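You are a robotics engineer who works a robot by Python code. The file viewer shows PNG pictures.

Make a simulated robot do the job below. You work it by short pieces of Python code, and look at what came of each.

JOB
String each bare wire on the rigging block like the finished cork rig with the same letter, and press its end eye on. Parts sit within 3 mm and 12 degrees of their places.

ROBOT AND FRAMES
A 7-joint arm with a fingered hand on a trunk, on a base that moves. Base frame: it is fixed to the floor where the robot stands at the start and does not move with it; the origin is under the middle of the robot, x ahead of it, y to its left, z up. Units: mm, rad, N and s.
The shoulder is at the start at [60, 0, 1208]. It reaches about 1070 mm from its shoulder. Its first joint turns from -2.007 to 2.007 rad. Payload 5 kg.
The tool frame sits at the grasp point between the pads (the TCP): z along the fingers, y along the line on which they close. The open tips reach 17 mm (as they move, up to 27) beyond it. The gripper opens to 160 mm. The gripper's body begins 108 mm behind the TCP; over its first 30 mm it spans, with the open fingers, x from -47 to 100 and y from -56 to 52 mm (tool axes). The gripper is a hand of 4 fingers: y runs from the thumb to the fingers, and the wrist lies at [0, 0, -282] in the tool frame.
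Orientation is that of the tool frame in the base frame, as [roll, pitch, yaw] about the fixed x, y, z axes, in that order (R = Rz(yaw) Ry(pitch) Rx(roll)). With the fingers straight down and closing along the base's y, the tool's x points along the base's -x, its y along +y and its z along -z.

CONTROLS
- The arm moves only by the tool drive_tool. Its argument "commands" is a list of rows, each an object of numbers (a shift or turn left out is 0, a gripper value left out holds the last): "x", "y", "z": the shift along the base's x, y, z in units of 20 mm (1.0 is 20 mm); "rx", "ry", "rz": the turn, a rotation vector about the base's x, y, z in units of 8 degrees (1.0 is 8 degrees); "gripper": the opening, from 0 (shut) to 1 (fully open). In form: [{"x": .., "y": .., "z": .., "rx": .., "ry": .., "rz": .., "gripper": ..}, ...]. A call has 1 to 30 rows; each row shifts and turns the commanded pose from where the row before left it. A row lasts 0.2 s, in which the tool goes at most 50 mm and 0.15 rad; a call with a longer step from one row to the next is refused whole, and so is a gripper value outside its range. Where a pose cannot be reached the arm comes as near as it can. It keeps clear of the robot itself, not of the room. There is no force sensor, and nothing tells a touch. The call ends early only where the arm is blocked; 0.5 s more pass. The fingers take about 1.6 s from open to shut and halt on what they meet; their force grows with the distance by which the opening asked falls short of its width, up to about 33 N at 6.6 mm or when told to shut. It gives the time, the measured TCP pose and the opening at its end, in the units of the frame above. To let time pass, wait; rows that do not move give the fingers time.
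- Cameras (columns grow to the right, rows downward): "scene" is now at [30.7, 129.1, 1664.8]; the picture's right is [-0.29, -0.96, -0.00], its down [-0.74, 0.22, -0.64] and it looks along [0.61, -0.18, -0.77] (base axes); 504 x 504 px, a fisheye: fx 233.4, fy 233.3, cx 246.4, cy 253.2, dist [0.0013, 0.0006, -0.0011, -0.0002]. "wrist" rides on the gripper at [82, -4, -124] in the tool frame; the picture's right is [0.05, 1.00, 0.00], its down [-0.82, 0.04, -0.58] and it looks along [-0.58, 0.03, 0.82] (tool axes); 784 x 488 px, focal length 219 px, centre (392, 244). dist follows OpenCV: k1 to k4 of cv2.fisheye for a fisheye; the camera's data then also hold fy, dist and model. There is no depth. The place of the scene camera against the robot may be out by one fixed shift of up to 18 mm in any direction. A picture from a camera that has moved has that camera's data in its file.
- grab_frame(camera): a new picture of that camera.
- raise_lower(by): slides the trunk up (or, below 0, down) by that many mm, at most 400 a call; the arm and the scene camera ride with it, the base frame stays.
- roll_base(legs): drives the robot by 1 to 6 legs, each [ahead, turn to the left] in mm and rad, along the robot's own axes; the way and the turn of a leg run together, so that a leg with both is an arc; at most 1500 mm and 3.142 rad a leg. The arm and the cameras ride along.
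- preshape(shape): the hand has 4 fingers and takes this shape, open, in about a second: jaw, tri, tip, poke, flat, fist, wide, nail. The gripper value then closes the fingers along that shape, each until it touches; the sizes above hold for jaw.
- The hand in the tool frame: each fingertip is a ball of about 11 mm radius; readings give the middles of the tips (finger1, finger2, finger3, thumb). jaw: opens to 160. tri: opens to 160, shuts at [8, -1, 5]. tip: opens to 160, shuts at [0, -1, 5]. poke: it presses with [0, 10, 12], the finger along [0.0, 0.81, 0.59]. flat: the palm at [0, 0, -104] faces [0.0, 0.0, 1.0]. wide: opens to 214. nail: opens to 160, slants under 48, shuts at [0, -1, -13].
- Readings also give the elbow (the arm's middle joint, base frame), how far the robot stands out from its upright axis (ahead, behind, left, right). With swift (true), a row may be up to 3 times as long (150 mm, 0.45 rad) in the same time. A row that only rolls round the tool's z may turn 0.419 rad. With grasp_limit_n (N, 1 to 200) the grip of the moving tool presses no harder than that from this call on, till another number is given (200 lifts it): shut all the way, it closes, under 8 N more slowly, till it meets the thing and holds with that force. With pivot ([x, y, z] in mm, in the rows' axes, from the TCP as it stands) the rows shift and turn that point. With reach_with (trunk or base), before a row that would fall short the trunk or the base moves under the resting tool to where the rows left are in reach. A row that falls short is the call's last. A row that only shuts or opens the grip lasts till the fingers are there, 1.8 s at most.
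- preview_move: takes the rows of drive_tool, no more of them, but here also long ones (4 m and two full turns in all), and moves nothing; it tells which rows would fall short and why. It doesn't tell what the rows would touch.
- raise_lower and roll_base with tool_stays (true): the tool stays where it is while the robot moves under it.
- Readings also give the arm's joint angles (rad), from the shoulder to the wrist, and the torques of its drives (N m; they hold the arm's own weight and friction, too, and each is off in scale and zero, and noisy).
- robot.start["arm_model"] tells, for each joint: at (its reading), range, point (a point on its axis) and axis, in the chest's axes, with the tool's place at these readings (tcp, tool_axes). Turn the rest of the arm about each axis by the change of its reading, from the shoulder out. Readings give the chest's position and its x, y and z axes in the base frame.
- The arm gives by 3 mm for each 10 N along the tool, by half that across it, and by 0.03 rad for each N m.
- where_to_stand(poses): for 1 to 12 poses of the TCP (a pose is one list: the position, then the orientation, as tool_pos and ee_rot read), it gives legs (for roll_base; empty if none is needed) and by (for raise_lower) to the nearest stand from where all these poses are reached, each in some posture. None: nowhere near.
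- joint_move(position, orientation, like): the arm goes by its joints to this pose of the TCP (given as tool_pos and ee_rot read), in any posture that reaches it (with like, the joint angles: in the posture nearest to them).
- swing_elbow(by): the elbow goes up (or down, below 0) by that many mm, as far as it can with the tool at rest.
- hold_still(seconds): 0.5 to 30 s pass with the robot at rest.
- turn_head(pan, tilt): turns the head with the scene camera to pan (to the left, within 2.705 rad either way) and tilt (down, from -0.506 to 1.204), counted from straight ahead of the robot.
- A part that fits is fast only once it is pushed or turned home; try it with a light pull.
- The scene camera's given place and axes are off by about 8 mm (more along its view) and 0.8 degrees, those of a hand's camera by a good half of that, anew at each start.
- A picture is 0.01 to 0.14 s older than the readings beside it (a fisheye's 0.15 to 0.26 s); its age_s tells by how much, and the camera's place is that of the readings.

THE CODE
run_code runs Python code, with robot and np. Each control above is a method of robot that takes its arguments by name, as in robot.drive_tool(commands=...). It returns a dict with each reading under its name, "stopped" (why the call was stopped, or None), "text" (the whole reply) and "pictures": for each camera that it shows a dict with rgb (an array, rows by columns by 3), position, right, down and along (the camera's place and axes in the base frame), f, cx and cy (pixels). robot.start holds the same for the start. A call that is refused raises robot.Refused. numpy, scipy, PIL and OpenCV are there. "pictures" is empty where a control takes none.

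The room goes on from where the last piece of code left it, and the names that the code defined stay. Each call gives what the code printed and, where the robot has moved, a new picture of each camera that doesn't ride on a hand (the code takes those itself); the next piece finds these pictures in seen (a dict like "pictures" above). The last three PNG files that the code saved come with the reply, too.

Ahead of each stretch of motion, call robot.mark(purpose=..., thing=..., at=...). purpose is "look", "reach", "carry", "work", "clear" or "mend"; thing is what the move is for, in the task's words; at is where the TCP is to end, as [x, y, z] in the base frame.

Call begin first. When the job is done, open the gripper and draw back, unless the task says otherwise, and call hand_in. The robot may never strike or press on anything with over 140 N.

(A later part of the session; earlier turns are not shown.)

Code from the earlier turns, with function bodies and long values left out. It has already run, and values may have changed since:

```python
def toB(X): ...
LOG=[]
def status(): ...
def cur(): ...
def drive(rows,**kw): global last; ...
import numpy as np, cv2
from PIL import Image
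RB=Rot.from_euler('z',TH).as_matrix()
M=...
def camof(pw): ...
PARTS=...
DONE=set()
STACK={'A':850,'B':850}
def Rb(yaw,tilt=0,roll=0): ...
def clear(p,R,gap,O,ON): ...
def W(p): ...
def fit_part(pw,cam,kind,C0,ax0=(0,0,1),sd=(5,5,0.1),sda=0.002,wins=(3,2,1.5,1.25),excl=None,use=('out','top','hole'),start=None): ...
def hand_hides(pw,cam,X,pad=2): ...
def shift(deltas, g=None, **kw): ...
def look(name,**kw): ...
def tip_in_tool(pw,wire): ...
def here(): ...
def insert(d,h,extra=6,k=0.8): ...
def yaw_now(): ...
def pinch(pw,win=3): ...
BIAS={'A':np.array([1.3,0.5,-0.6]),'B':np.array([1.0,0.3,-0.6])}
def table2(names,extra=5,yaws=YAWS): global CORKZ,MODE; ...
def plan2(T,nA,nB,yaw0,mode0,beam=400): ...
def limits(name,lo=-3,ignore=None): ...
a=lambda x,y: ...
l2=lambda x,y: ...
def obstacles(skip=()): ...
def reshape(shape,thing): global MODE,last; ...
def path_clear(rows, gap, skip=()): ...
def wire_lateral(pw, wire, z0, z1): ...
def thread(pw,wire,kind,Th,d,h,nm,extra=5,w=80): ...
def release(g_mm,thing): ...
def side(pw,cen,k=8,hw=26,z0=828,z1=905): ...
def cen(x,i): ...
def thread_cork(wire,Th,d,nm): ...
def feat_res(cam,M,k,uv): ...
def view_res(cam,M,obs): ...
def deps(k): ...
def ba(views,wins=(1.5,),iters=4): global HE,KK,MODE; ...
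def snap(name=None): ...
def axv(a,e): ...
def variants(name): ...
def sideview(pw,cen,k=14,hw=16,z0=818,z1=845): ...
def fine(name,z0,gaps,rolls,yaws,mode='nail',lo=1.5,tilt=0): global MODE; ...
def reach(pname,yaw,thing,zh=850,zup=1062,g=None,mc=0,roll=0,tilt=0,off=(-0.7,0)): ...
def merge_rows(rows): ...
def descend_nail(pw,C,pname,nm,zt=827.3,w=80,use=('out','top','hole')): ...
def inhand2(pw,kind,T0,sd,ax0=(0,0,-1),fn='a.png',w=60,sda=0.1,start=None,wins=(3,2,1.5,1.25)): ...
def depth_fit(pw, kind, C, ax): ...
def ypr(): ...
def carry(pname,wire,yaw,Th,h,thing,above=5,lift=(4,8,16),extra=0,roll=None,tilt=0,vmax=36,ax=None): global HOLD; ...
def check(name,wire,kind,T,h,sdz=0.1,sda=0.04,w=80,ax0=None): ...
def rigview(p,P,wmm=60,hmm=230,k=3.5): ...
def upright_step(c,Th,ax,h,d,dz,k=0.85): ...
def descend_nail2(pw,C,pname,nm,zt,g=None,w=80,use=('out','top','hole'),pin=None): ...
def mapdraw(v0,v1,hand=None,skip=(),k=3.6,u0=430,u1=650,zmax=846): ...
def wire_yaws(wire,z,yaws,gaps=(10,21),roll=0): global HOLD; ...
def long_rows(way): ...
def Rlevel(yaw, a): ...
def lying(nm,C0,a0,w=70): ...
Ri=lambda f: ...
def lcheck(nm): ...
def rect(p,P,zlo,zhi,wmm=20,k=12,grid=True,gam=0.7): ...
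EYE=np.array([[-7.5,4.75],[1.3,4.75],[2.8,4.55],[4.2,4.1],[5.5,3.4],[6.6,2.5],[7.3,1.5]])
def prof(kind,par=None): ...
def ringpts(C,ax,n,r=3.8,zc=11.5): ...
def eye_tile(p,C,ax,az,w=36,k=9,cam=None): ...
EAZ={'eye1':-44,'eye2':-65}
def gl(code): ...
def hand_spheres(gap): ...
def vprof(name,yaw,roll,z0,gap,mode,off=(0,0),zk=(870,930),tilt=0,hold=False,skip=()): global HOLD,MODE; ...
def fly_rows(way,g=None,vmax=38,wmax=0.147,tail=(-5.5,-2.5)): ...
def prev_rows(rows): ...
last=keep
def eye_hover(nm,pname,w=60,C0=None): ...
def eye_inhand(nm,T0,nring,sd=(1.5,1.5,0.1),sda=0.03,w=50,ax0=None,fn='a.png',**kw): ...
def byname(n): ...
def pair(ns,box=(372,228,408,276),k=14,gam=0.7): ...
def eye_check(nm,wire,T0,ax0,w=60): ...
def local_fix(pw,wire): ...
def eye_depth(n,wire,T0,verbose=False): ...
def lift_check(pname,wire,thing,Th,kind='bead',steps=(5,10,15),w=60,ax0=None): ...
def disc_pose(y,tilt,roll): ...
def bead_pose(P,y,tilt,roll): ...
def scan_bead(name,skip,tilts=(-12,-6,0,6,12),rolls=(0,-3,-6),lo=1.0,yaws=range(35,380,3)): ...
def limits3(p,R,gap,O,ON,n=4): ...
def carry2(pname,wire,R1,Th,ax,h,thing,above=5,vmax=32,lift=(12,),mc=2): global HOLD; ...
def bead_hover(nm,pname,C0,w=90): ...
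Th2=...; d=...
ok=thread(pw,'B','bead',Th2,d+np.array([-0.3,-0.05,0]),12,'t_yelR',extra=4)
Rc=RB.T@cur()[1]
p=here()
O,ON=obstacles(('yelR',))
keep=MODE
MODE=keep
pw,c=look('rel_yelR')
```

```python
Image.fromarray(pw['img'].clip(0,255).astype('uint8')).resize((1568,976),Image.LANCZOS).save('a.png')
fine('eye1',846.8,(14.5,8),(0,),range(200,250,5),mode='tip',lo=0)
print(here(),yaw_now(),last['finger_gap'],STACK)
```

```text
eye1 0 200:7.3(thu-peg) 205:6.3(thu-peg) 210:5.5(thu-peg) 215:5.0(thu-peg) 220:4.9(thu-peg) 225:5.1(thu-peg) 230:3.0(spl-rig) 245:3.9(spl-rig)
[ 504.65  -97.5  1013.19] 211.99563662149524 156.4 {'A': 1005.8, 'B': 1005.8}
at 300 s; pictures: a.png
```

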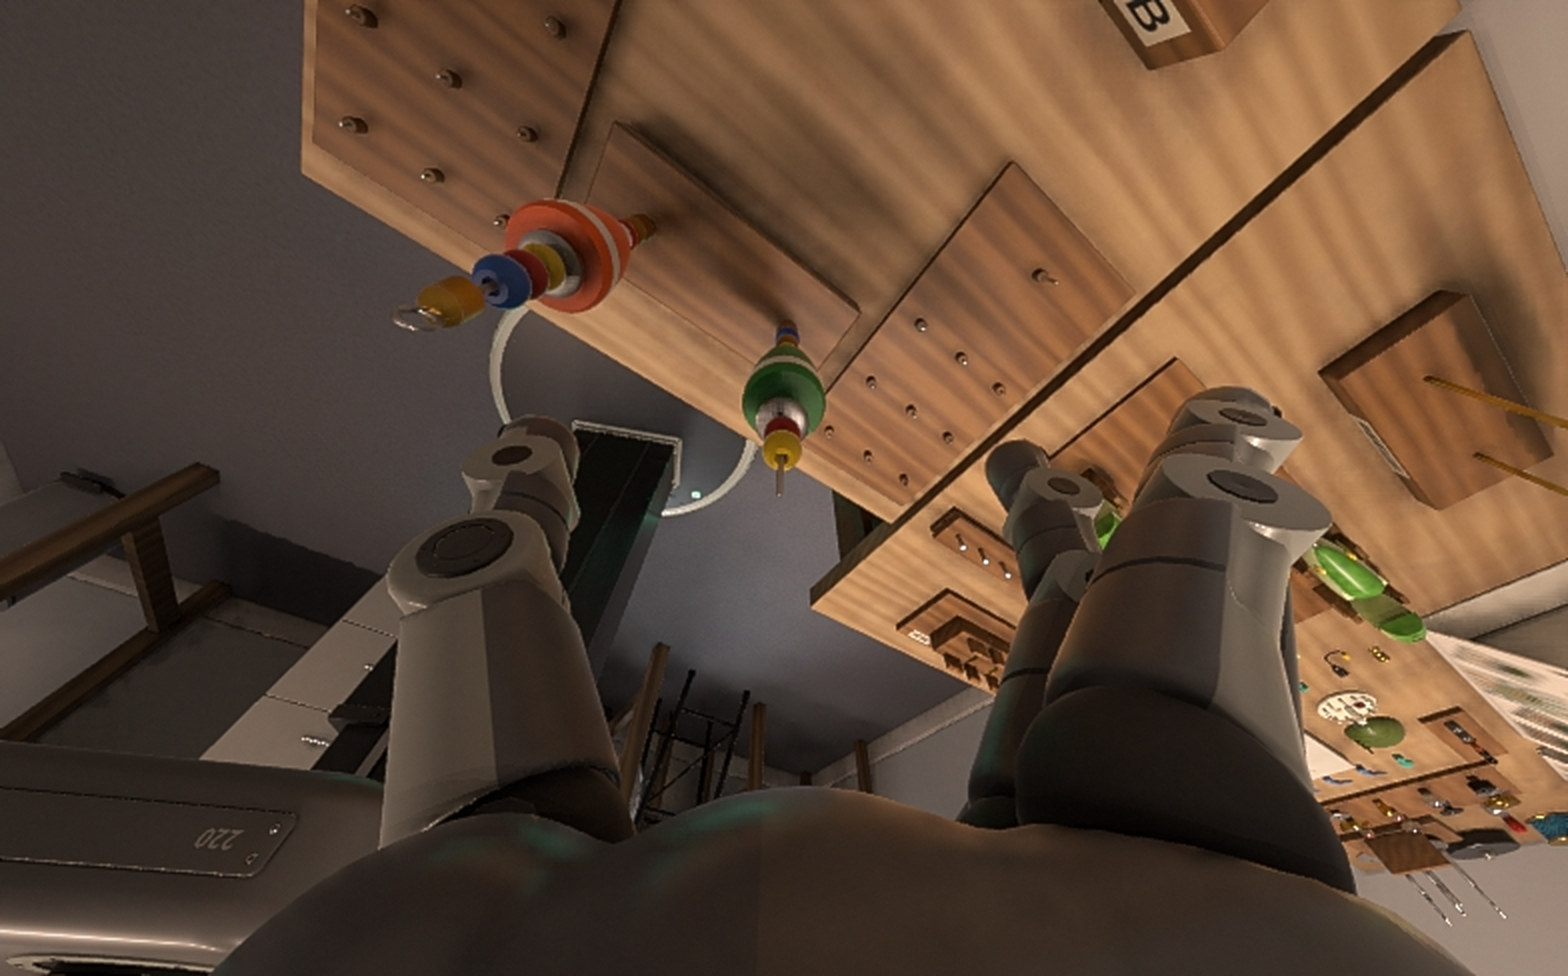

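```python
if reach('eye1',225,'end eye for wire B',zh=868,zup=1078,g=14.5/160,mc=3):
    pw,c,C=eye_hover('h_eye1','eye1',60)
```

```text
15 (np.float64(10.746860283552564), 'splay', 'rig', array([580., 128., 868.])) every row is in reach
tcpB [580.35 127.61 868.  ] rot [-3.14, -0.003, 0.375] gap 14.3 q [-0.307, 0.901, -0.675, 1.826, 0.614, 0.845, 0.129] t 303.7
tool [581.23 127.37 870.99] -cmd [ 0.89 -0.23  2.99] rot-cmd [-0.02  2.85 -1.44] x [-0.09 -0.3   1.76 -1.17 -1.47  1.15] sd [0.6  0.29 0.4  0.81 0.97 0.98]
part [580.43 127.63 835.14] moved [-0.61  0.03 -0.  ] res 0.13 35 in tool [-0.48 -0.75 35.84] pinch (array([-0.1,  0.1]), np.float64(14.429198451364819))
at 304 s; pictures: scene, a.png
```

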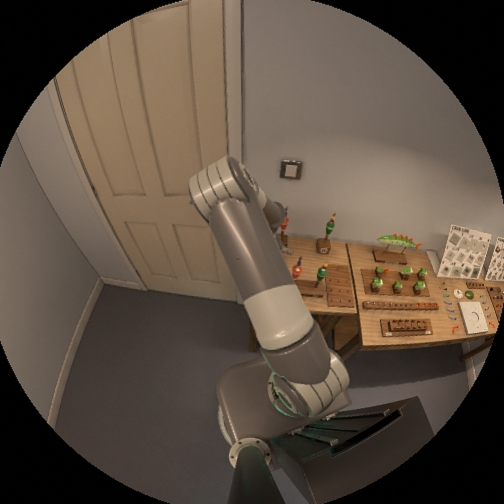

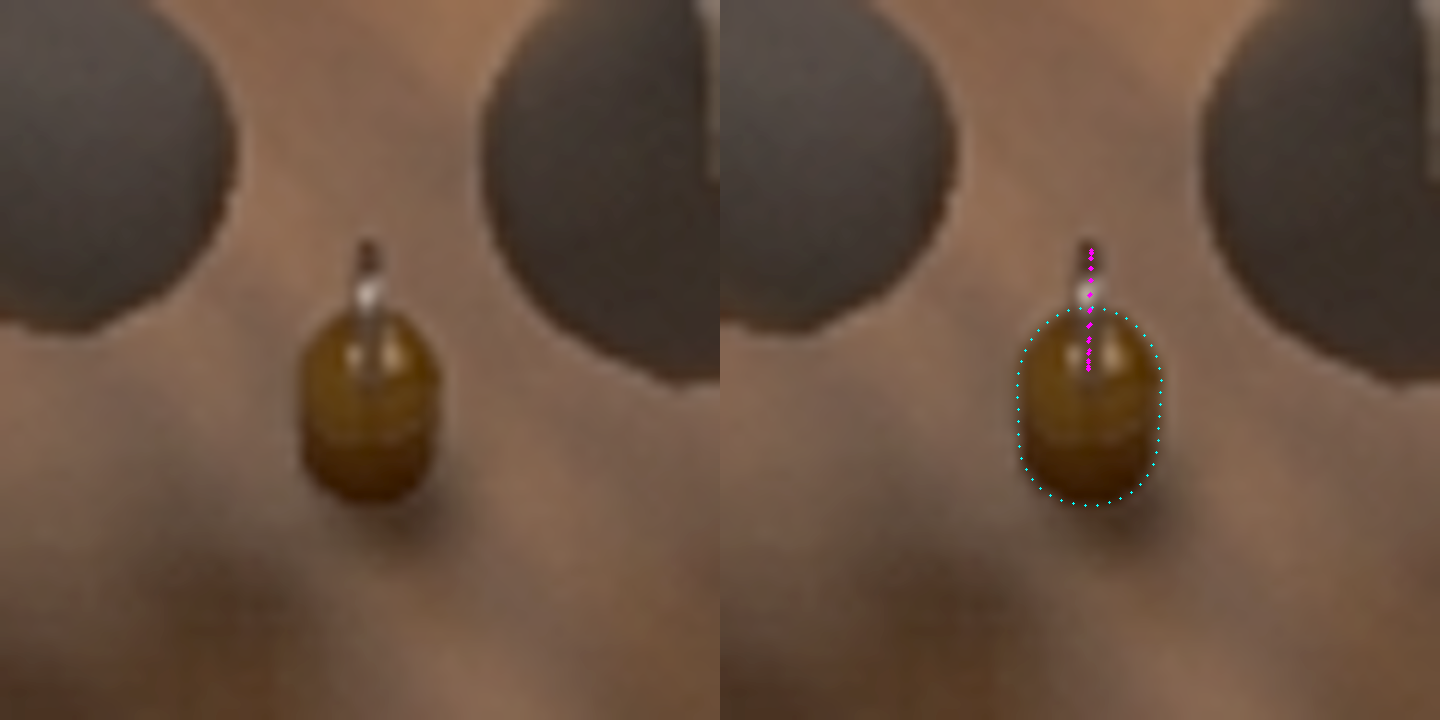

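```python
import builtins
L=[k for k,v in globals().items() if isinstance(v,list) and len(v)>20 and isinstance(v[0],dict) and 'img' in v[0]]
print(L)
for p in globals()[L[0]][-60:]:
    try:
        cc=camof(p)
        if cc.tp[2]<890: print(p['name'],cc.tp.round(1),'true-cmd',(cc.tp-RB.T@p['cmd'][0]).round(2),'prop-cmd',(toB(p['tcp'])-RB.T@p['cmd'][0]).round(2))
    except Exception as e: print(p.get('name'),e)
Image.fromarray(pw['img'].clip(0,255).astype('uint8')).resize((1568,976),Image.LANCZOS).save('b.png')
```

```text
['LOG', 'VIEWS']
c_blue1 [ 499.3 -188.5  827.9] true-cmd [ 1.61 -1.13  1.04] prop-cmd [ 1.74 -1.08  0.89]
h_eye2 [539.3  86.4 869.6] true-cmd [ 0.66 -1.73  1.56] prop-cmd [ 1.24 -1.2   1.5 ]
d_eye2 [538.6  87.4 847.2] true-cmd [ 0.14 -0.54  1.98] prop-cmd [0.91 0.05 0.56]
d_eye2b [538.7  86.  847.3] true-cmd [-0.07 -0.63  1.83] prop-cmd [ 1.42 -0.54  1.06]
c_eye2 [538.7  86.  847.1] true-cmd [-0.05 -0.67  1.65] prop-cmd [ 1.52 -0.5   0.86]
h_wh2 [517.  122.2 851.8] true-cmd [ 1.76 -0.25  0.77] prop-cmd [1.61 0.27 0.6 ]
d_wh2 [516.7 122.4 829.5] true-cmd [2.45 0.78 3.04] prop-cmd [3.16 0.43 1.77]
c_wh2 [515.7 121.9 828.7] true-cmd [1.37 0.3  2.64] prop-cmd [2.79 0.27 1.97]
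l_wh2 [514.4 123.2 858.4] true-cmd [0.16 1.55 2.34] prop-cmd [0.06 2.03 1.07]
h_discR [ 531.2 -244.1  852. ] true-cmd [0.49 1.19 0.96] prop-cmd [0.49 1.48 0.4 ]
d_discR0 [ 532.6 -245.8  836.5] true-cmd [0.58 0.73 1.45] prop-cmd [1.4  0.01 2.36]
d_discR [ 532.6 -245.7  828.6] true-cmd [0.61 0.56 1.76] prop-cmd [ 0.54 -0.44  1.25]
c_discR [ 533.  -246.1  828.7] true-cmd [1.01 0.2  2.57] prop-cmd [ 0.92 -0.82  2.05]
l_discR [ 531.4 -247.1  856.9] true-cmd [-0.6  -0.81  1.76] prop-cmd [-0.22 -0.45  1.55]
h_redR1 [ 569.8 -158.8  852.4] true-cmd [0.27 1.14 1.44] prop-cmd [0.2  1.15 0.7 ]
d_redR10 [ 570.5 -160.2  836.9] true-cmd [0.18 1.3  1.35] prop-cmd [0.45 1.16 1.24]
d_redR1 [ 571.7 -161.6  827.6] true-cmd [1.21 0.05 1.73] prop-cmd [0.55 0.47 1.15]
d_redR1b [ 571.2 -160.5  827.6] true-cmd [ 1.38 -0.02  1.79] prop-cmd [1.87 0.36 0.35]
c_redR1 [ 570.3 -160.5  827.4] true-cmd [0.46 0.01 1.98] prop-cmd [1.39 0.48 0.95]
l_redR1 [ 570.6 -160.3  858. ] true-cmd [0.83 0.17 2.59] prop-cmd [2.82 0.44 2.55]
h_yelR [ 578.9 -198.4  851.8] true-cmd [0.77 0.07 1.8 ] prop-cmd [1.63 0.25 1.7 ]
h_yelR2 [ 578.7 -198.5  851.8] true-cmd [0.6  0.06 1.78] prop-cmd [1.63 0.25 1.7 ]
d_yelR0 [ 575.2 -201.6  838. ] true-cmd [0.67 0.07 1.79] prop-cmd [1.46 1.05 1.78]
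d_yelR [ 574.5 -202.   827.5] true-cmd [ 0.11 -0.04  2.06] prop-cmd [ 0.7  -0.17  0.79]
c_yelR [ 575.7 -201.9  827.7] true-cmd [ 0.76 -0.44  2.63] prop-cmd [ 2.15 -0.77  2.69]
l_yelR [ 573.7 -201.2  856.9] true-cmd [-1.28  0.33  1.78] prop-cmd [-0.58  1.75  2.49]
h_eye1 [581.2 127.4 871. ] true-cmd [ 0.89 -0.23  2.99] prop-cmd [ 1.22 -0.03  1.6 ]
at 304 s; pictures: b.png
```

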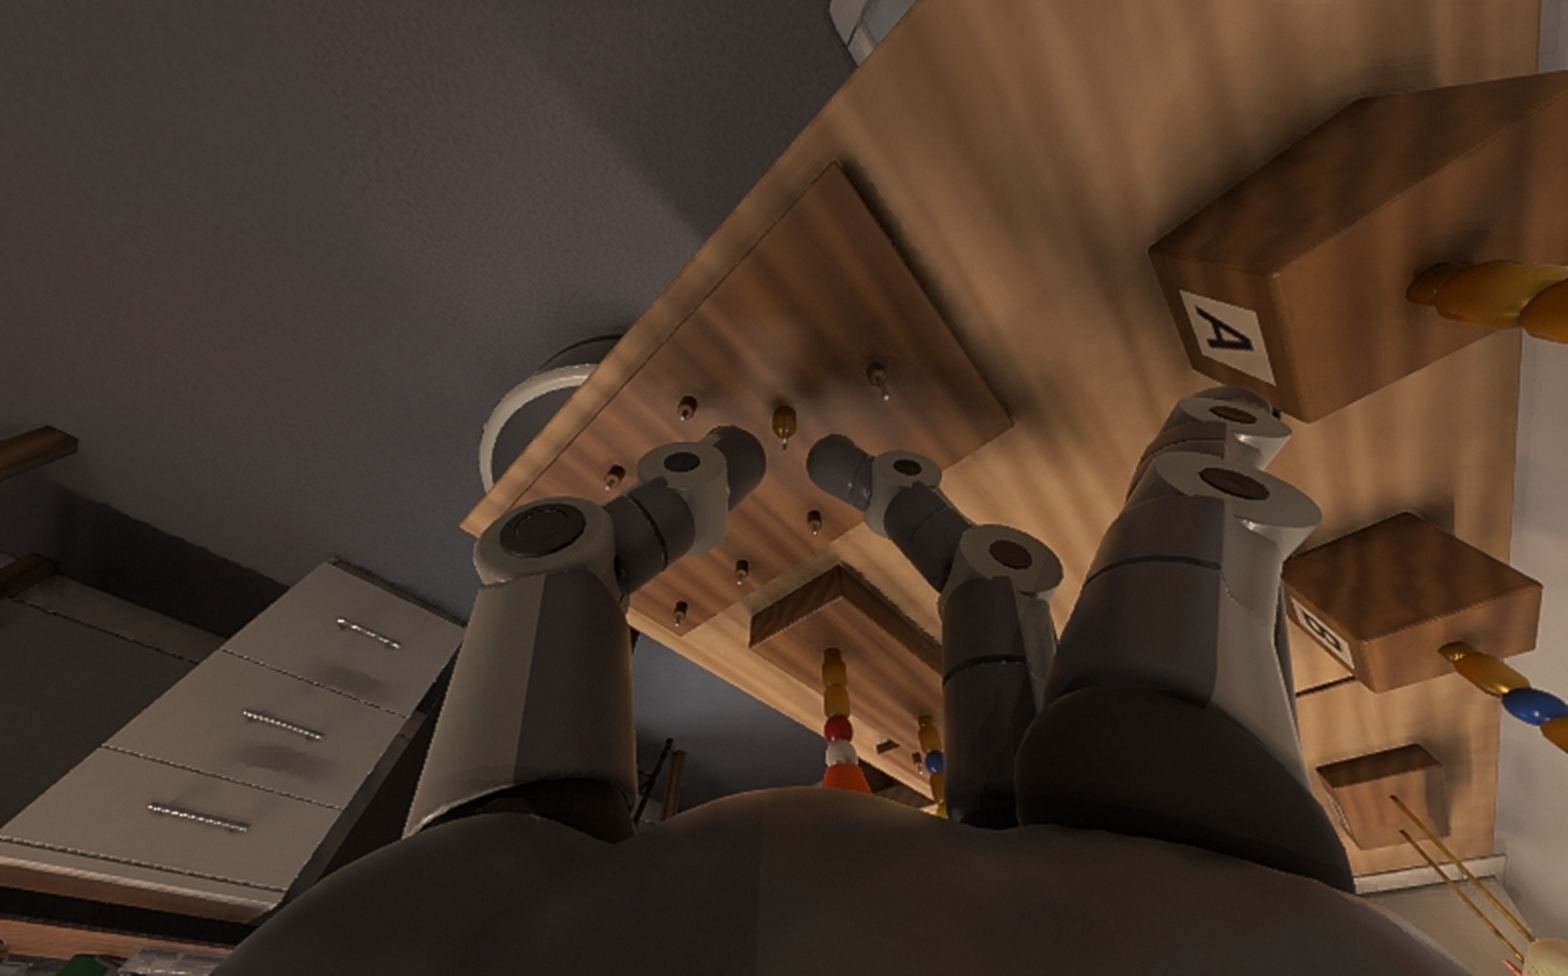

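```python
dd=c.tR@np.array([-0.2,-0.4,0]); dz=844.7-here()[2]
robot.mark(purpose='reach',thing='end eye for wire B',at=list(map(float,W([C[0],C[1],846.8]))))
shift([(dd[0],dd[1],dz*0.5),(0,0,dz*0.32),(0,0,dz*0.18)])
pw,c,C2=eye_hover('d_eye1','eye1',45,C); print(here(),last['finger_gap'])
```

```text
tool [579.56 126.69 847.05] -cmd [-0.36 -1.05  2.35] rot-cmd [ 3.71  1.35 -0.25] x [-1.05 -0.79  0.72  0.3  -0.21 -0.19] sd [0.09 0.22 0.2  1.07 1.24 1.11]
part [580.05 126.95 835.14] moved [-0.38 -0.69 -0.01] res 0.23 41 in tool [ 0.51  0.21 11.91] pinch (array([0.82, 0.4 ]), np.float64(15.283986489231935))
[579.92 127.75 844.7 ] 14.1
at 305 s; pictures: scene, a.png
```

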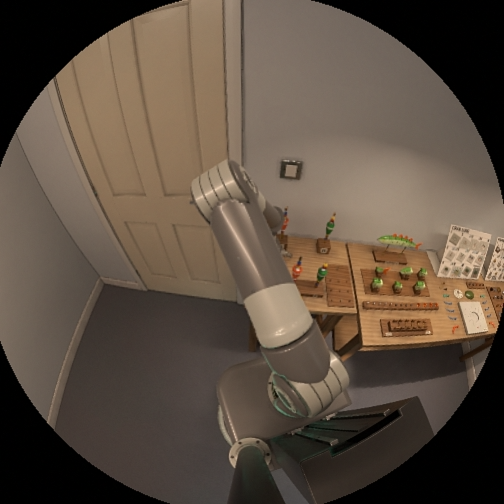

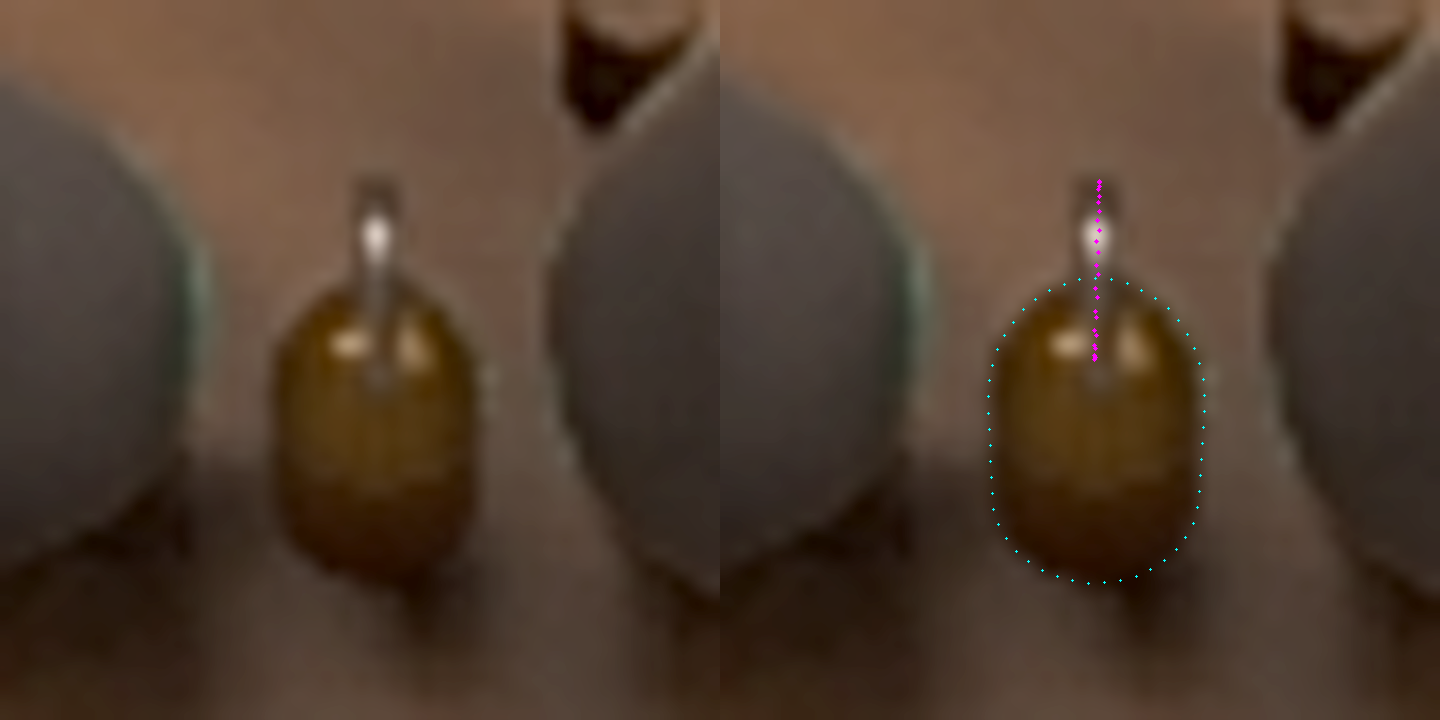

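```python
tiles=[]
for n in ['d_eye2b','c_eye2','d_eye1']:
    p=byname(n); cc=camof(p); C0=PARTS['eye2' if 'eye2' in n else 'eye1'][1]
    Cx,ax_,e_,k_=fit_part(p,cc,'eye',C0,excl=lambda q,N:hand_hides(p,cc,cc.ray(q),0.5),use=('out',),wins=(2.5,1.5,1.25))
    print(n,Cx,'tool',cc.tR.T@(Cx-cc.tp),'z',cc.tp[2].round(2),'pinch',pinch(p)[:2],p['gap'],p.get('tips'))
    im=p['img'][185:265,352:432].clip(0,255)
    tiles.append(np.array(Image.fromarray((255*(im/255)**0.7).astype('uint8')).resize((640,640),Image.LANCZOS)))
Image.fromarray(np.hstack(tiles)).save('a.png'); print(last['fingertips'])
```

```text
d_eye2b [539.39  85.79 835.16] tool [-0.73 -0.1  12.12] z 847.27 pinch (array([ 0.  , -0.08]), np.float64(13.950000000000003)) 14.1 [[ 30.8 124.2 -14.6]
 [ -0.3  18.1   6.4]
 [-29.5 124.7 -14.7]
 [  0.1 -20.5   4.6]]
c_eye2 [539.18  84.63 835.15] tool [-0.69 -1.25 11.95] z 847.1 pinch (array([0.57, 0.59]), np.float64(3.4310518277029303)) 6.1 [[ 30.2 115.6  -7.9]
 [ -0.8  11.6   6. ]
 [-30.5 116.4  -7.5]
 [  0.1 -16.2   3.5]]
d_eye1 [580.05 126.95 835.14] tool [ 0.51  0.21 11.91] z 847.05 pinch (array([0.82, 0.4 ]), np.float64(15.283986489231935)) 14.1 [[ 29.4 122.9 -12.1]
 [  0.   18.1   6.1]
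 [-29.6 124.2 -14.8]
 [ -0.3 -20.2   4. ]]
[[29.4, 122.9, -12.1], [0.0, 18.1, 6.1], [-29.6, 124.2, -14.8], [-0.3, -20.2, 4.0]]
at 305 s; pictures: a.png
```

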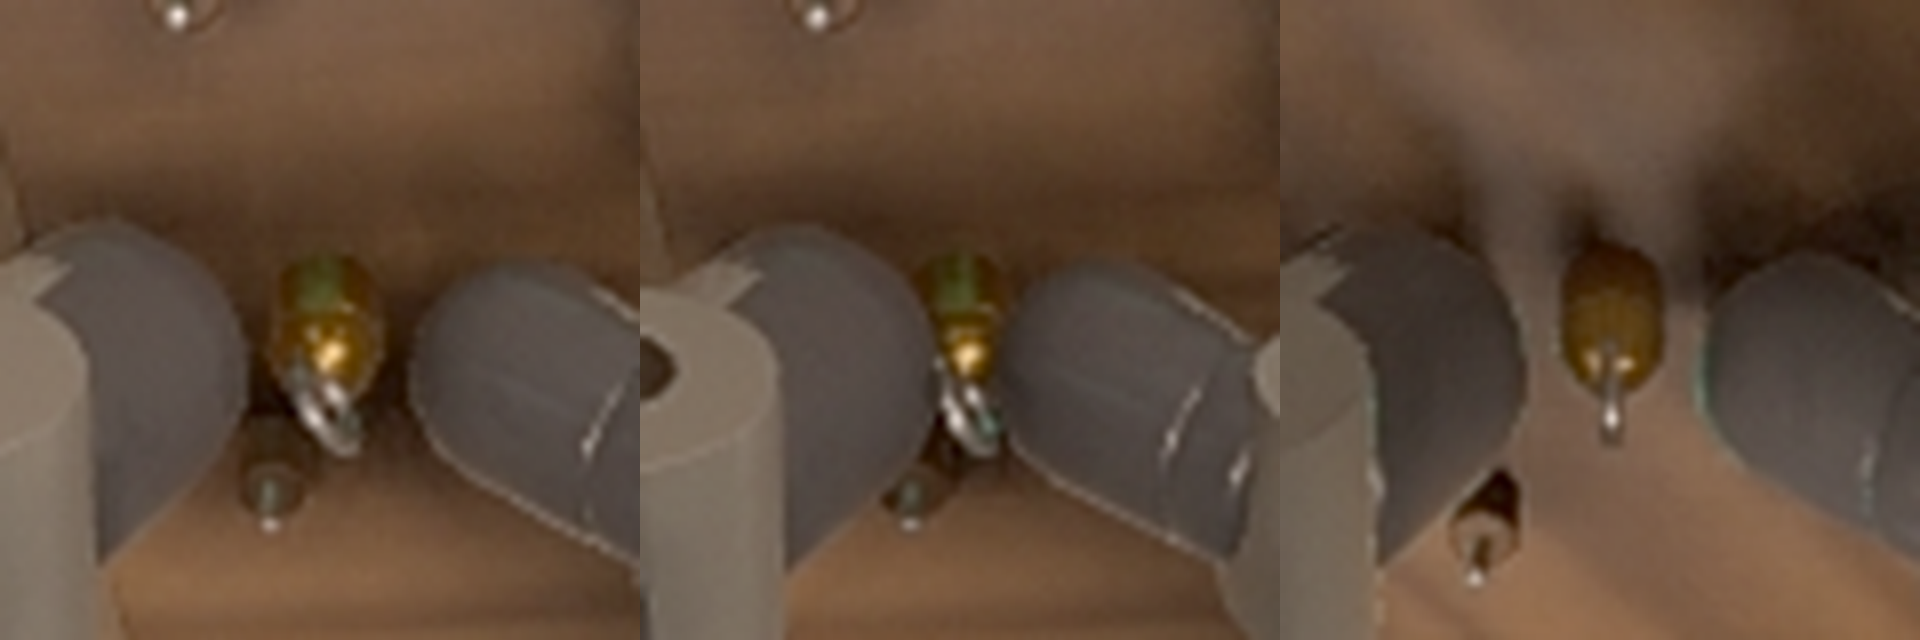

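```python
print(byname('h_eye1')['tips']); print(byname('h_eye2')['tips'])
f1=c.tp+c.tR@np.array([30,124,-14]); print('finger1 in bench',f1,'rig base u 722..772, v 31..81, top 869')
O,ON=obstacles(('eye1',)); k=[i for i,n in enumerate(ON) if n=='rig']; print(clear(c.tp,c.tR,14.5,O[k],[ON[i] for i in k]))
im=pw['img'].clip(0,255); Image.fromarray((255*(im/255)**0.75).astype('uint8')).resize((1568,976),Image.LANCZOS).save('b.png')
```

```text
[[ 29.4 122.9 -12.1]
 [  0.   18.1   6.1]
 [-30.  125.3 -15.2]
 [ -0.3 -20.2   4. ]]
[[ 30.8 124.2 -14.6]
 [ -0.3  18.1   6.4]
 [-29.5 124.7 -14.7]
 [  0.1 -20.5   4.6]]
finger1 in bench [688.5   60.21 860.63] rig base u 722..772, v 31..81, top 869
(np.float64(8.481002133869048), 'splay', 'rig')
at 305 s; pictures: b.png
```

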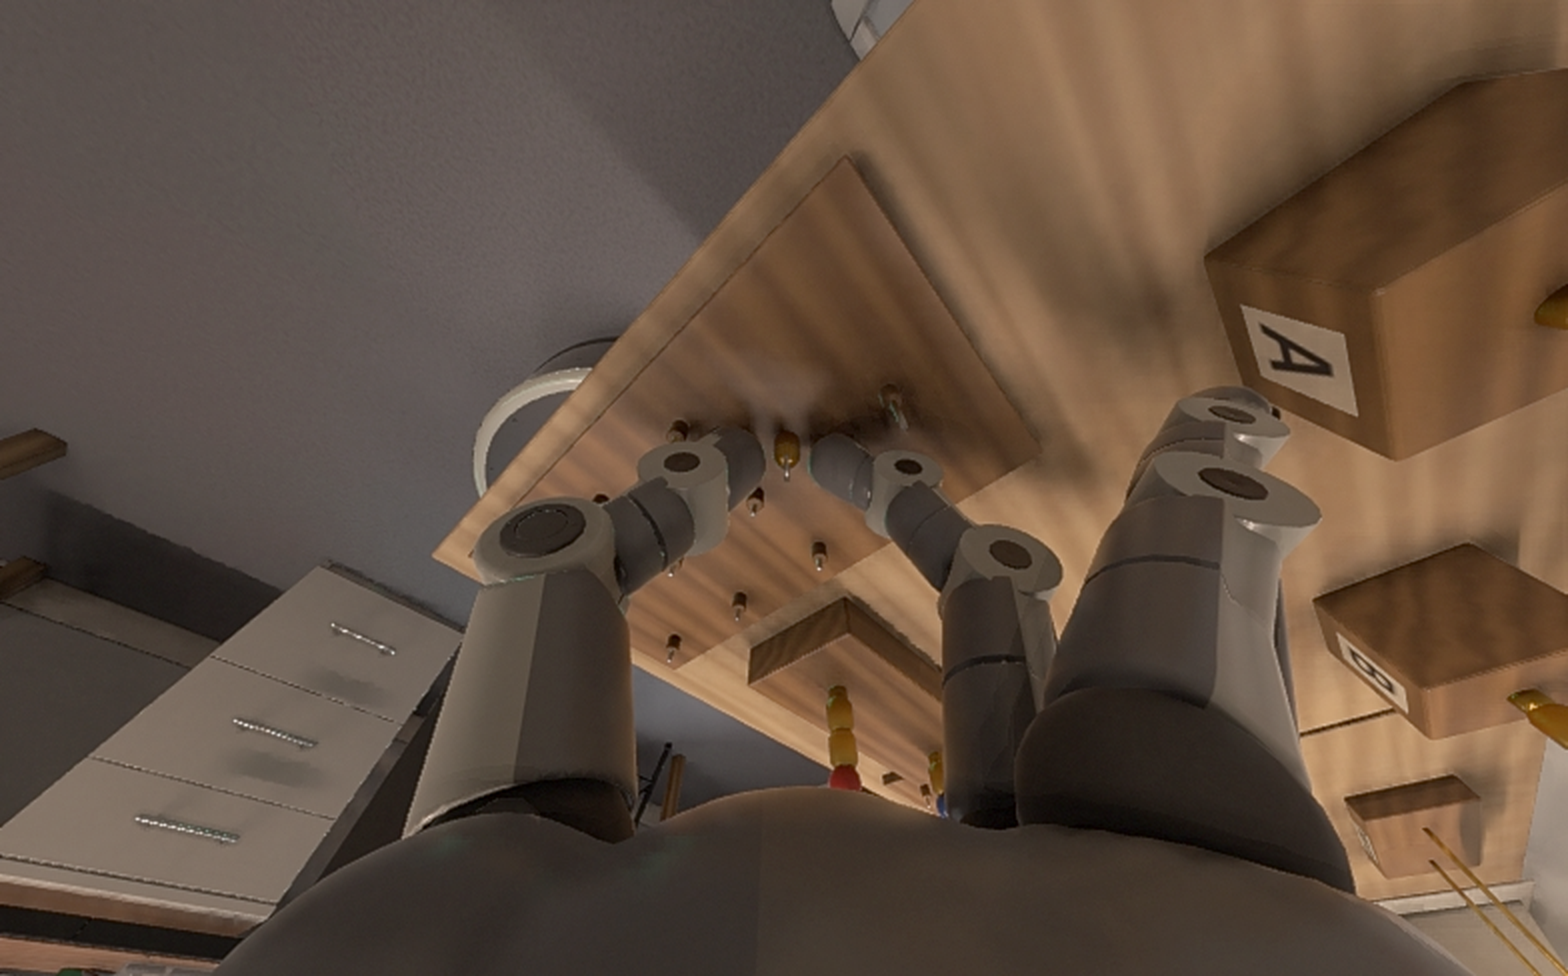

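```python
dd=c.tR@np.array([0.45,0.65,0]); shift([(dd[0],dd[1],0)])
pw,c,C2=eye_hover('d_eye1b','eye1',45,C2); print(here(),last['finger_gap'])
```

```text
tool [580.49 126.89 847.15] -cmd [-0.21 -0.72  2.45] rot-cmd [ 3.3   2.16 -0.44] x [-0.42 -0.5   1.16 -0.15  0.35  0.4 ] sd [0.09 0.23 0.21 1.07 1.25 1.15]
part [580.1  127.06 835.13] moved [ 0.05  0.11 -0.  ] res 0.14 39 in tool [-0.18 -0.35 12.02] pinch (array([0.79, 0.25]), np.float64(14.775940182560873))
[580.7  127.61 844.7 ] 14.1
at 305 s; pictures: scene, a.png
```

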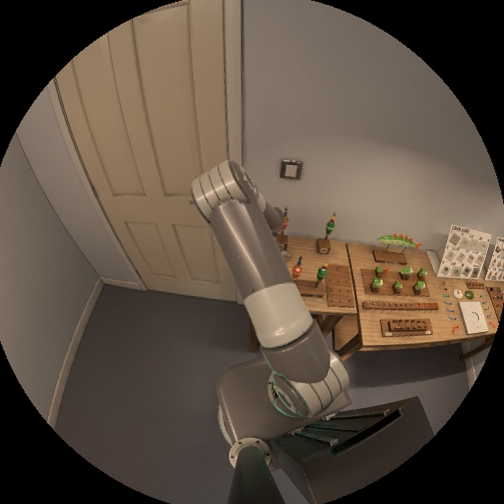

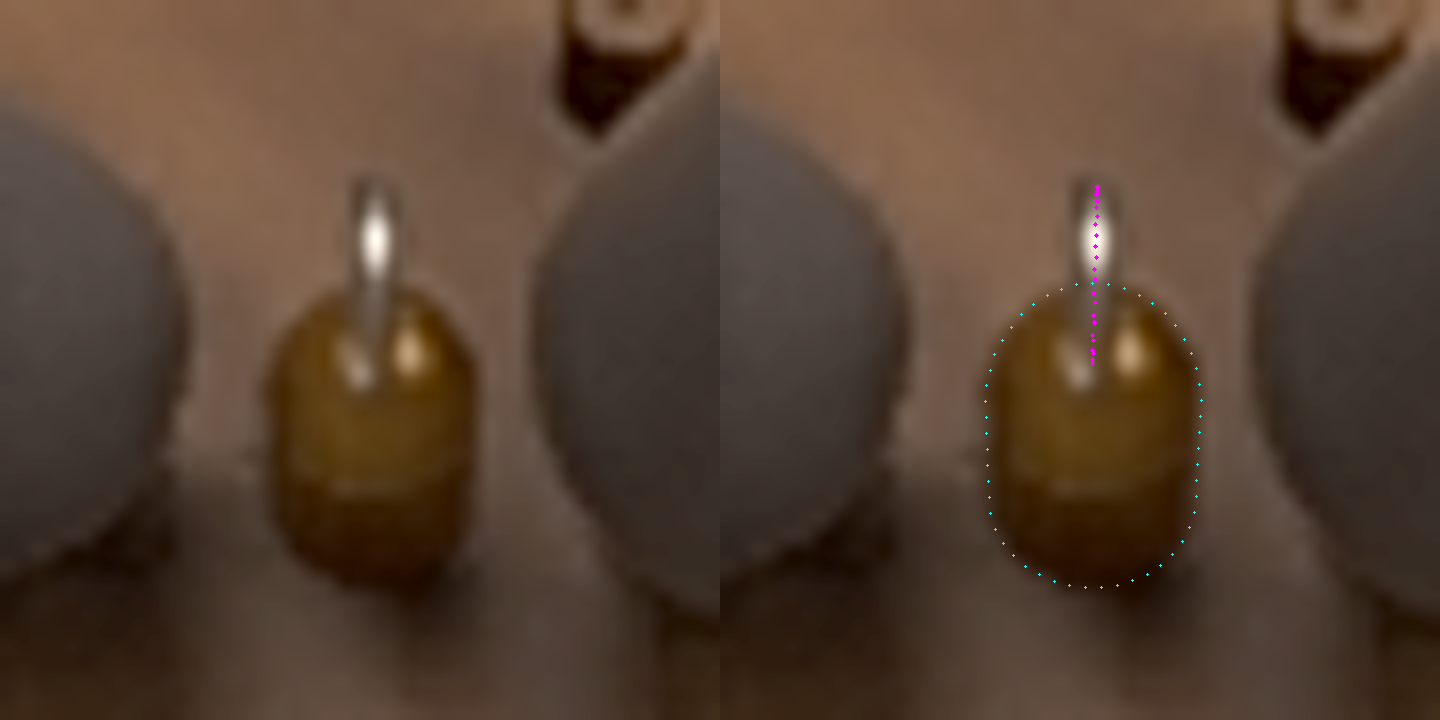

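```python
T0=c.tR.T@(C2-c.tp); az=np.radians(EAZ['eye1']); nring=c.tR.T@np.array([np.cos(az),np.sin(az),0]); print(T0,nring)
drive([{'gripper':0.0}],grasp_limit_n=5); print(last['finger_gap'],last['fingertips'])
pw,c,Th,axe=eye_inhand('c_eye1',T0,nring,gone={'eye1'})
```

```text
[-0.18 -0.35 12.02] [ 0.02  1.   -0.  ]
5.5 [[30.0, 112.1, -4.5], [0.4, 11.4, 5.6], [-29.7, 112.8, -5.2], [0.0, -15.2, 4.2]]
tool [580.65 126.84 847.03] -cmd [-0.05 -0.77  2.33] rot-cmd [2.91 2.43 0.21] x [-0.35 -0.54  1.07  0.54  0.91 -0.17] sd [0.08 0.21 0.2  0.56 1.24 0.91]
in hand [-0.47 -0.58 12.02] axis [-0.   -0.01 -1.  ] res 0.38 22 gap 5.5
at 306 s; pictures: scene, a.png
```

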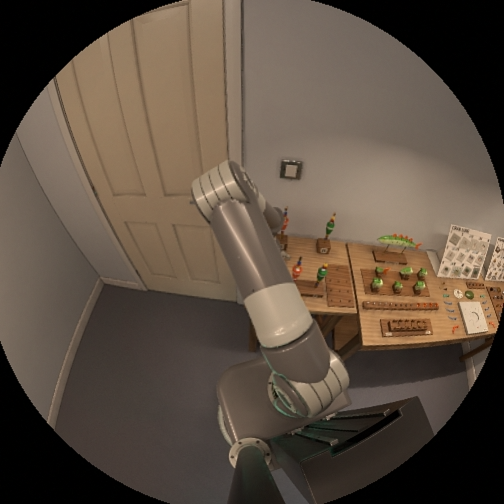

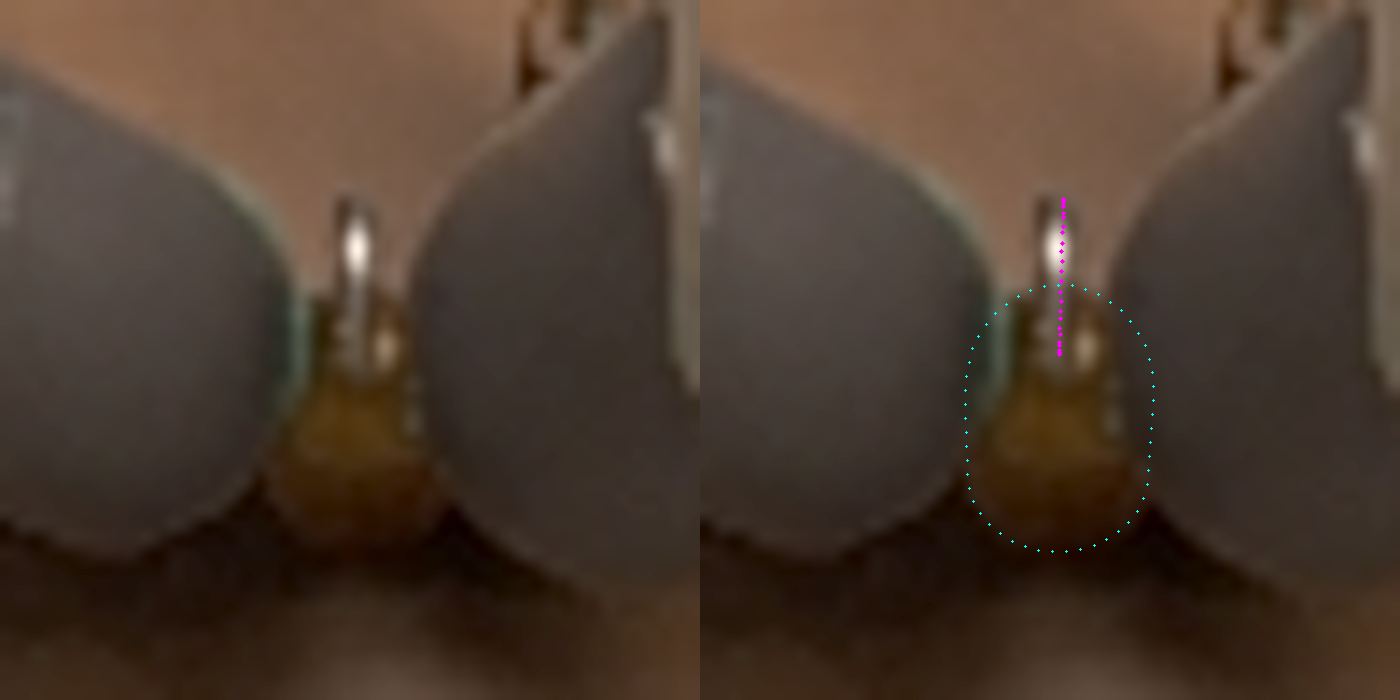

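```python
names=[p.get('name') for p in LOG]; i0=names.index('c_eye2'); i1=names.index('h_wh2')
for p in LOG[i0:i1]:
    try: print(p['name'],p['gap'],p['tips'][1],p['tips'][3],'cmd',(RB.T@p['cmd'][0]).round(2),'true',camof(p).tp.round(2))
    except Exception as e: print(p.get('name'),e)
print(EYE)
```

```text
c_eye2 6.1 [-0.8 11.6  6. ] [  0.1 -16.2   3.5] cmd [538.73  86.67 845.44] true [538.68  86.   847.1 ]
l_eye2 4.0 [-0.8 11.6  6. ] [  0.1 -16.2   3.5] cmd [543.73  97.67 893.44] true [542.95  96.62 894.92]
w_eye2 4.0 [-0.8 11.6  6. ] [  0.1 -16.2   3.5] cmd [ 503.9     4.61 1053.36] true [ 504.41    4.97 1053.95]
w_eye2b 4.3 [-0.8 11.6  6. ] [  0.1 -16.2   3.5] cmd [ 504.3     4.61 1043.36] true [ 505.09    5.48 1045.17]
w_eye2c 4.2 [-0.8 11.6  6. ] [ -0.1 -12.6   3.8] cmd [ 504.3     4.61 1039.36] true [ 505.06    6.09 1042.83]
w_eye2d 4.3 [-0.8 11.6  6. ] [ -0.1 -12.6   3.8] cmd [ 503.56    3.55 1035.36] true [ 504.65    4.86 1040.23]
w_eye2e 4.9 [-0.4 10.6  5.9] [  0.1 -10.9   3.2] cmd [ 503.56    3.55 1031.36] true [ 503.98    5.   1035.98]
w_eye2f 4.9 [ 0.3 11.   4.8] [  0.1 -10.9   3.2] cmd [ 503.56    3.55 1028.36] true [ 504.89    4.7  1035.68]
w_eye2g 3.3 [0.2 8.3 5.5] [ -0.3 -10.2   1.4] cmd [ 503.56    3.55 1036.86] true [ 504.38    4.47 1039.9 ]
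w_eye2h 2.5 [-0.4  9.   5.4] [  0.  -12.7   2.8] cmd [ 503.56    3.55 1042.86] true [ 504.35    4.42 1042.35]
r_eye2 159.4 [ 0.1 86.5  8.2] [ -0.4 -85.5   6.7] cmd [ 503.56    3.55 1042.86] true [ 504.39    4.19 1043.74]
tw1 16.9 [  0.   19.6 -12. ] [  0.1 -21.3 -13.8] cmd [ 505.2     2.84 1016.35] true [ 506.7     3.76 1016.97]
tw2 5.9 [  0.5  11.3 -13. ] [ -1.  -15.8 -14.3] cmd [ 504.27    3.43 1015.15] true [ 505.89    4.02 1016.56]
tw3 5.3 [  0.5  11.3 -13. ] [ -0.3 -15.  -15.4] cmd [ 504.23    3.76 1015.15] true [ 505.61    4.11 1017.1 ]
tw4 22.4 [ -0.2  22.4 -12.6] [ -0.1 -24.1 -14.6] cmd [ 504.23    3.76 1015.15] true [ 505.22    3.78 1016.25]
[[-7.5   4.88]
 [ 1.3   4.88]
 [ 2.8   4.67]
 [ 4.2   4.21]
 [ 5.5   3.49]
 [ 6.6   2.57]
 [ 7.3   1.54]]
at 306 s; pictures: none, as the robot has not moved
```

```python
robot.mark(purpose='carry',thing='end eye for wire B',at=list(map(float,W(M['tB']+[0,0,16]))))
shift([(0,0,5),(0,0,10),(0,0,15)]); print(last['finger_gap'],last['fingertips'])
pw,c,Th,axe=eye_inhand('l_eye1',Th+[0,0,0.6],nring,sd=(1.5,1.5,0.3),gone={'eye1'})
```

```text
5.5 [[30.5, 100.5, 2.7], [0.4, 11.4, 5.6], [-30.4, 100.3, 2.1], [0.0, -15.2, 4.2]]
tool [580.91 126.69 876.7 ] -cmd [ 0.21 -0.92  2.  ] rot-cmd [ 2.02  2.72 -0.07] x [-0.65 -1.34  0.46  0.01 -0.82  1.17] sd [0.12 0.22 0.23 0.94 1.3  0.96]
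in hand [-0.8  -0.67 12.62] axis [ 0.01  0.   -1.  ] res 0.13 22 gap 5.5
at 307 s; pictures: scene, a.png
```

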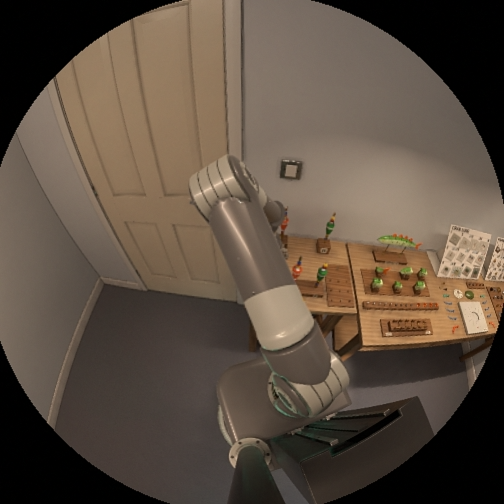

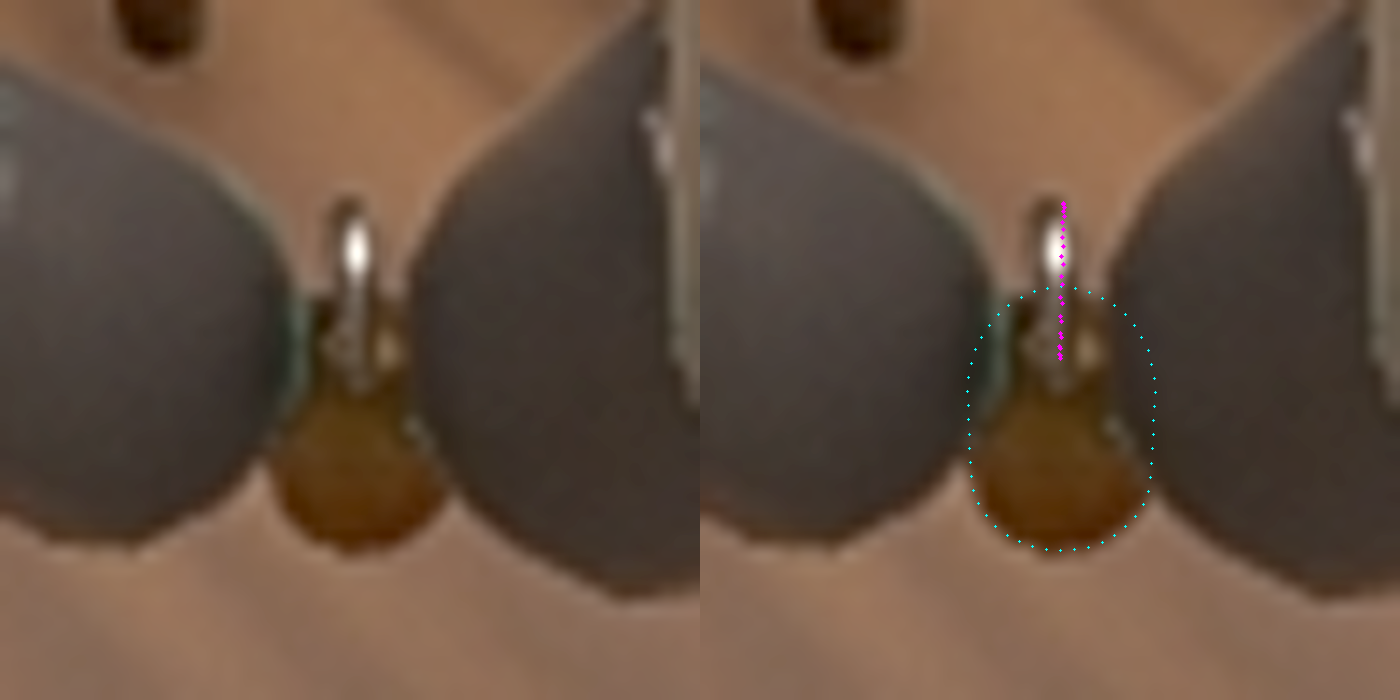

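```python
Th=np.array([-0.45,-0.62,12.15]); axe=np.array([0.005,0.015,-1.0]); axe/=np.linalg.norm(axe)
print(BIAS)
if carry2('eye1','B',Rb(269,0,-0.8),Th,axe,15,'end eye for wire B',above=5,lift=(14,),mc=5):
    pw,c,Th2,ax2,d=eye_check('w_eye1','B',Th,axe); lf=local_fix(pw,'B')
```

```text
{'A': array([ 1.2, -0.6,  0.5]), 'B': array([0.9, 0.2, 0.8])}
17 (np.float64(8.806774294495664), 'thumb', 'wireA', array([ 537.,   -1., 1080.])) every row is in reach
tcpB [ 504.07  -95.67 1051.53] rot [3.129, 0.005, 1.139] gap 5.5 q [-0.016, 0.384, -0.799, 2.035, 0.099, 0.995, -0.82] t 311.2
tool [ 504.19  -96.56 1052.44] -cmd [ 0.12 -0.89  0.91] rot-cmd [ 2.47 -4.98  3.9 ] x [-0.18  0.11 -0.07  0.31  0.54 -0.19] sd [0.34 0.38 0.24 1.37 1.21 0.78]
in hand [-0.3  -0.45 12.15] axis [ 0.    0.01 -1.  ] res 0.14 19 gap 5.5
offset [ 0.65  1.04 -5.12] in tool [1.08 0.57 5.12] axis [0.   0.01 1.  ] lateral (0.6906841196103007, 0.5373795571108421, 0.05447215398759386, array([-1.  , -0.04,  0.  ]))
eye bottom z 1032.79 cmd error [ 0.12 -0.89  0.91]
top bead [-0.1   0.01] 0.2 70
cork A [0.09 0.41] 0.28 190
cork B [-0.25 -0.16] 0.33 144
at 311 s; pictures: scene, b.png, a.png
```

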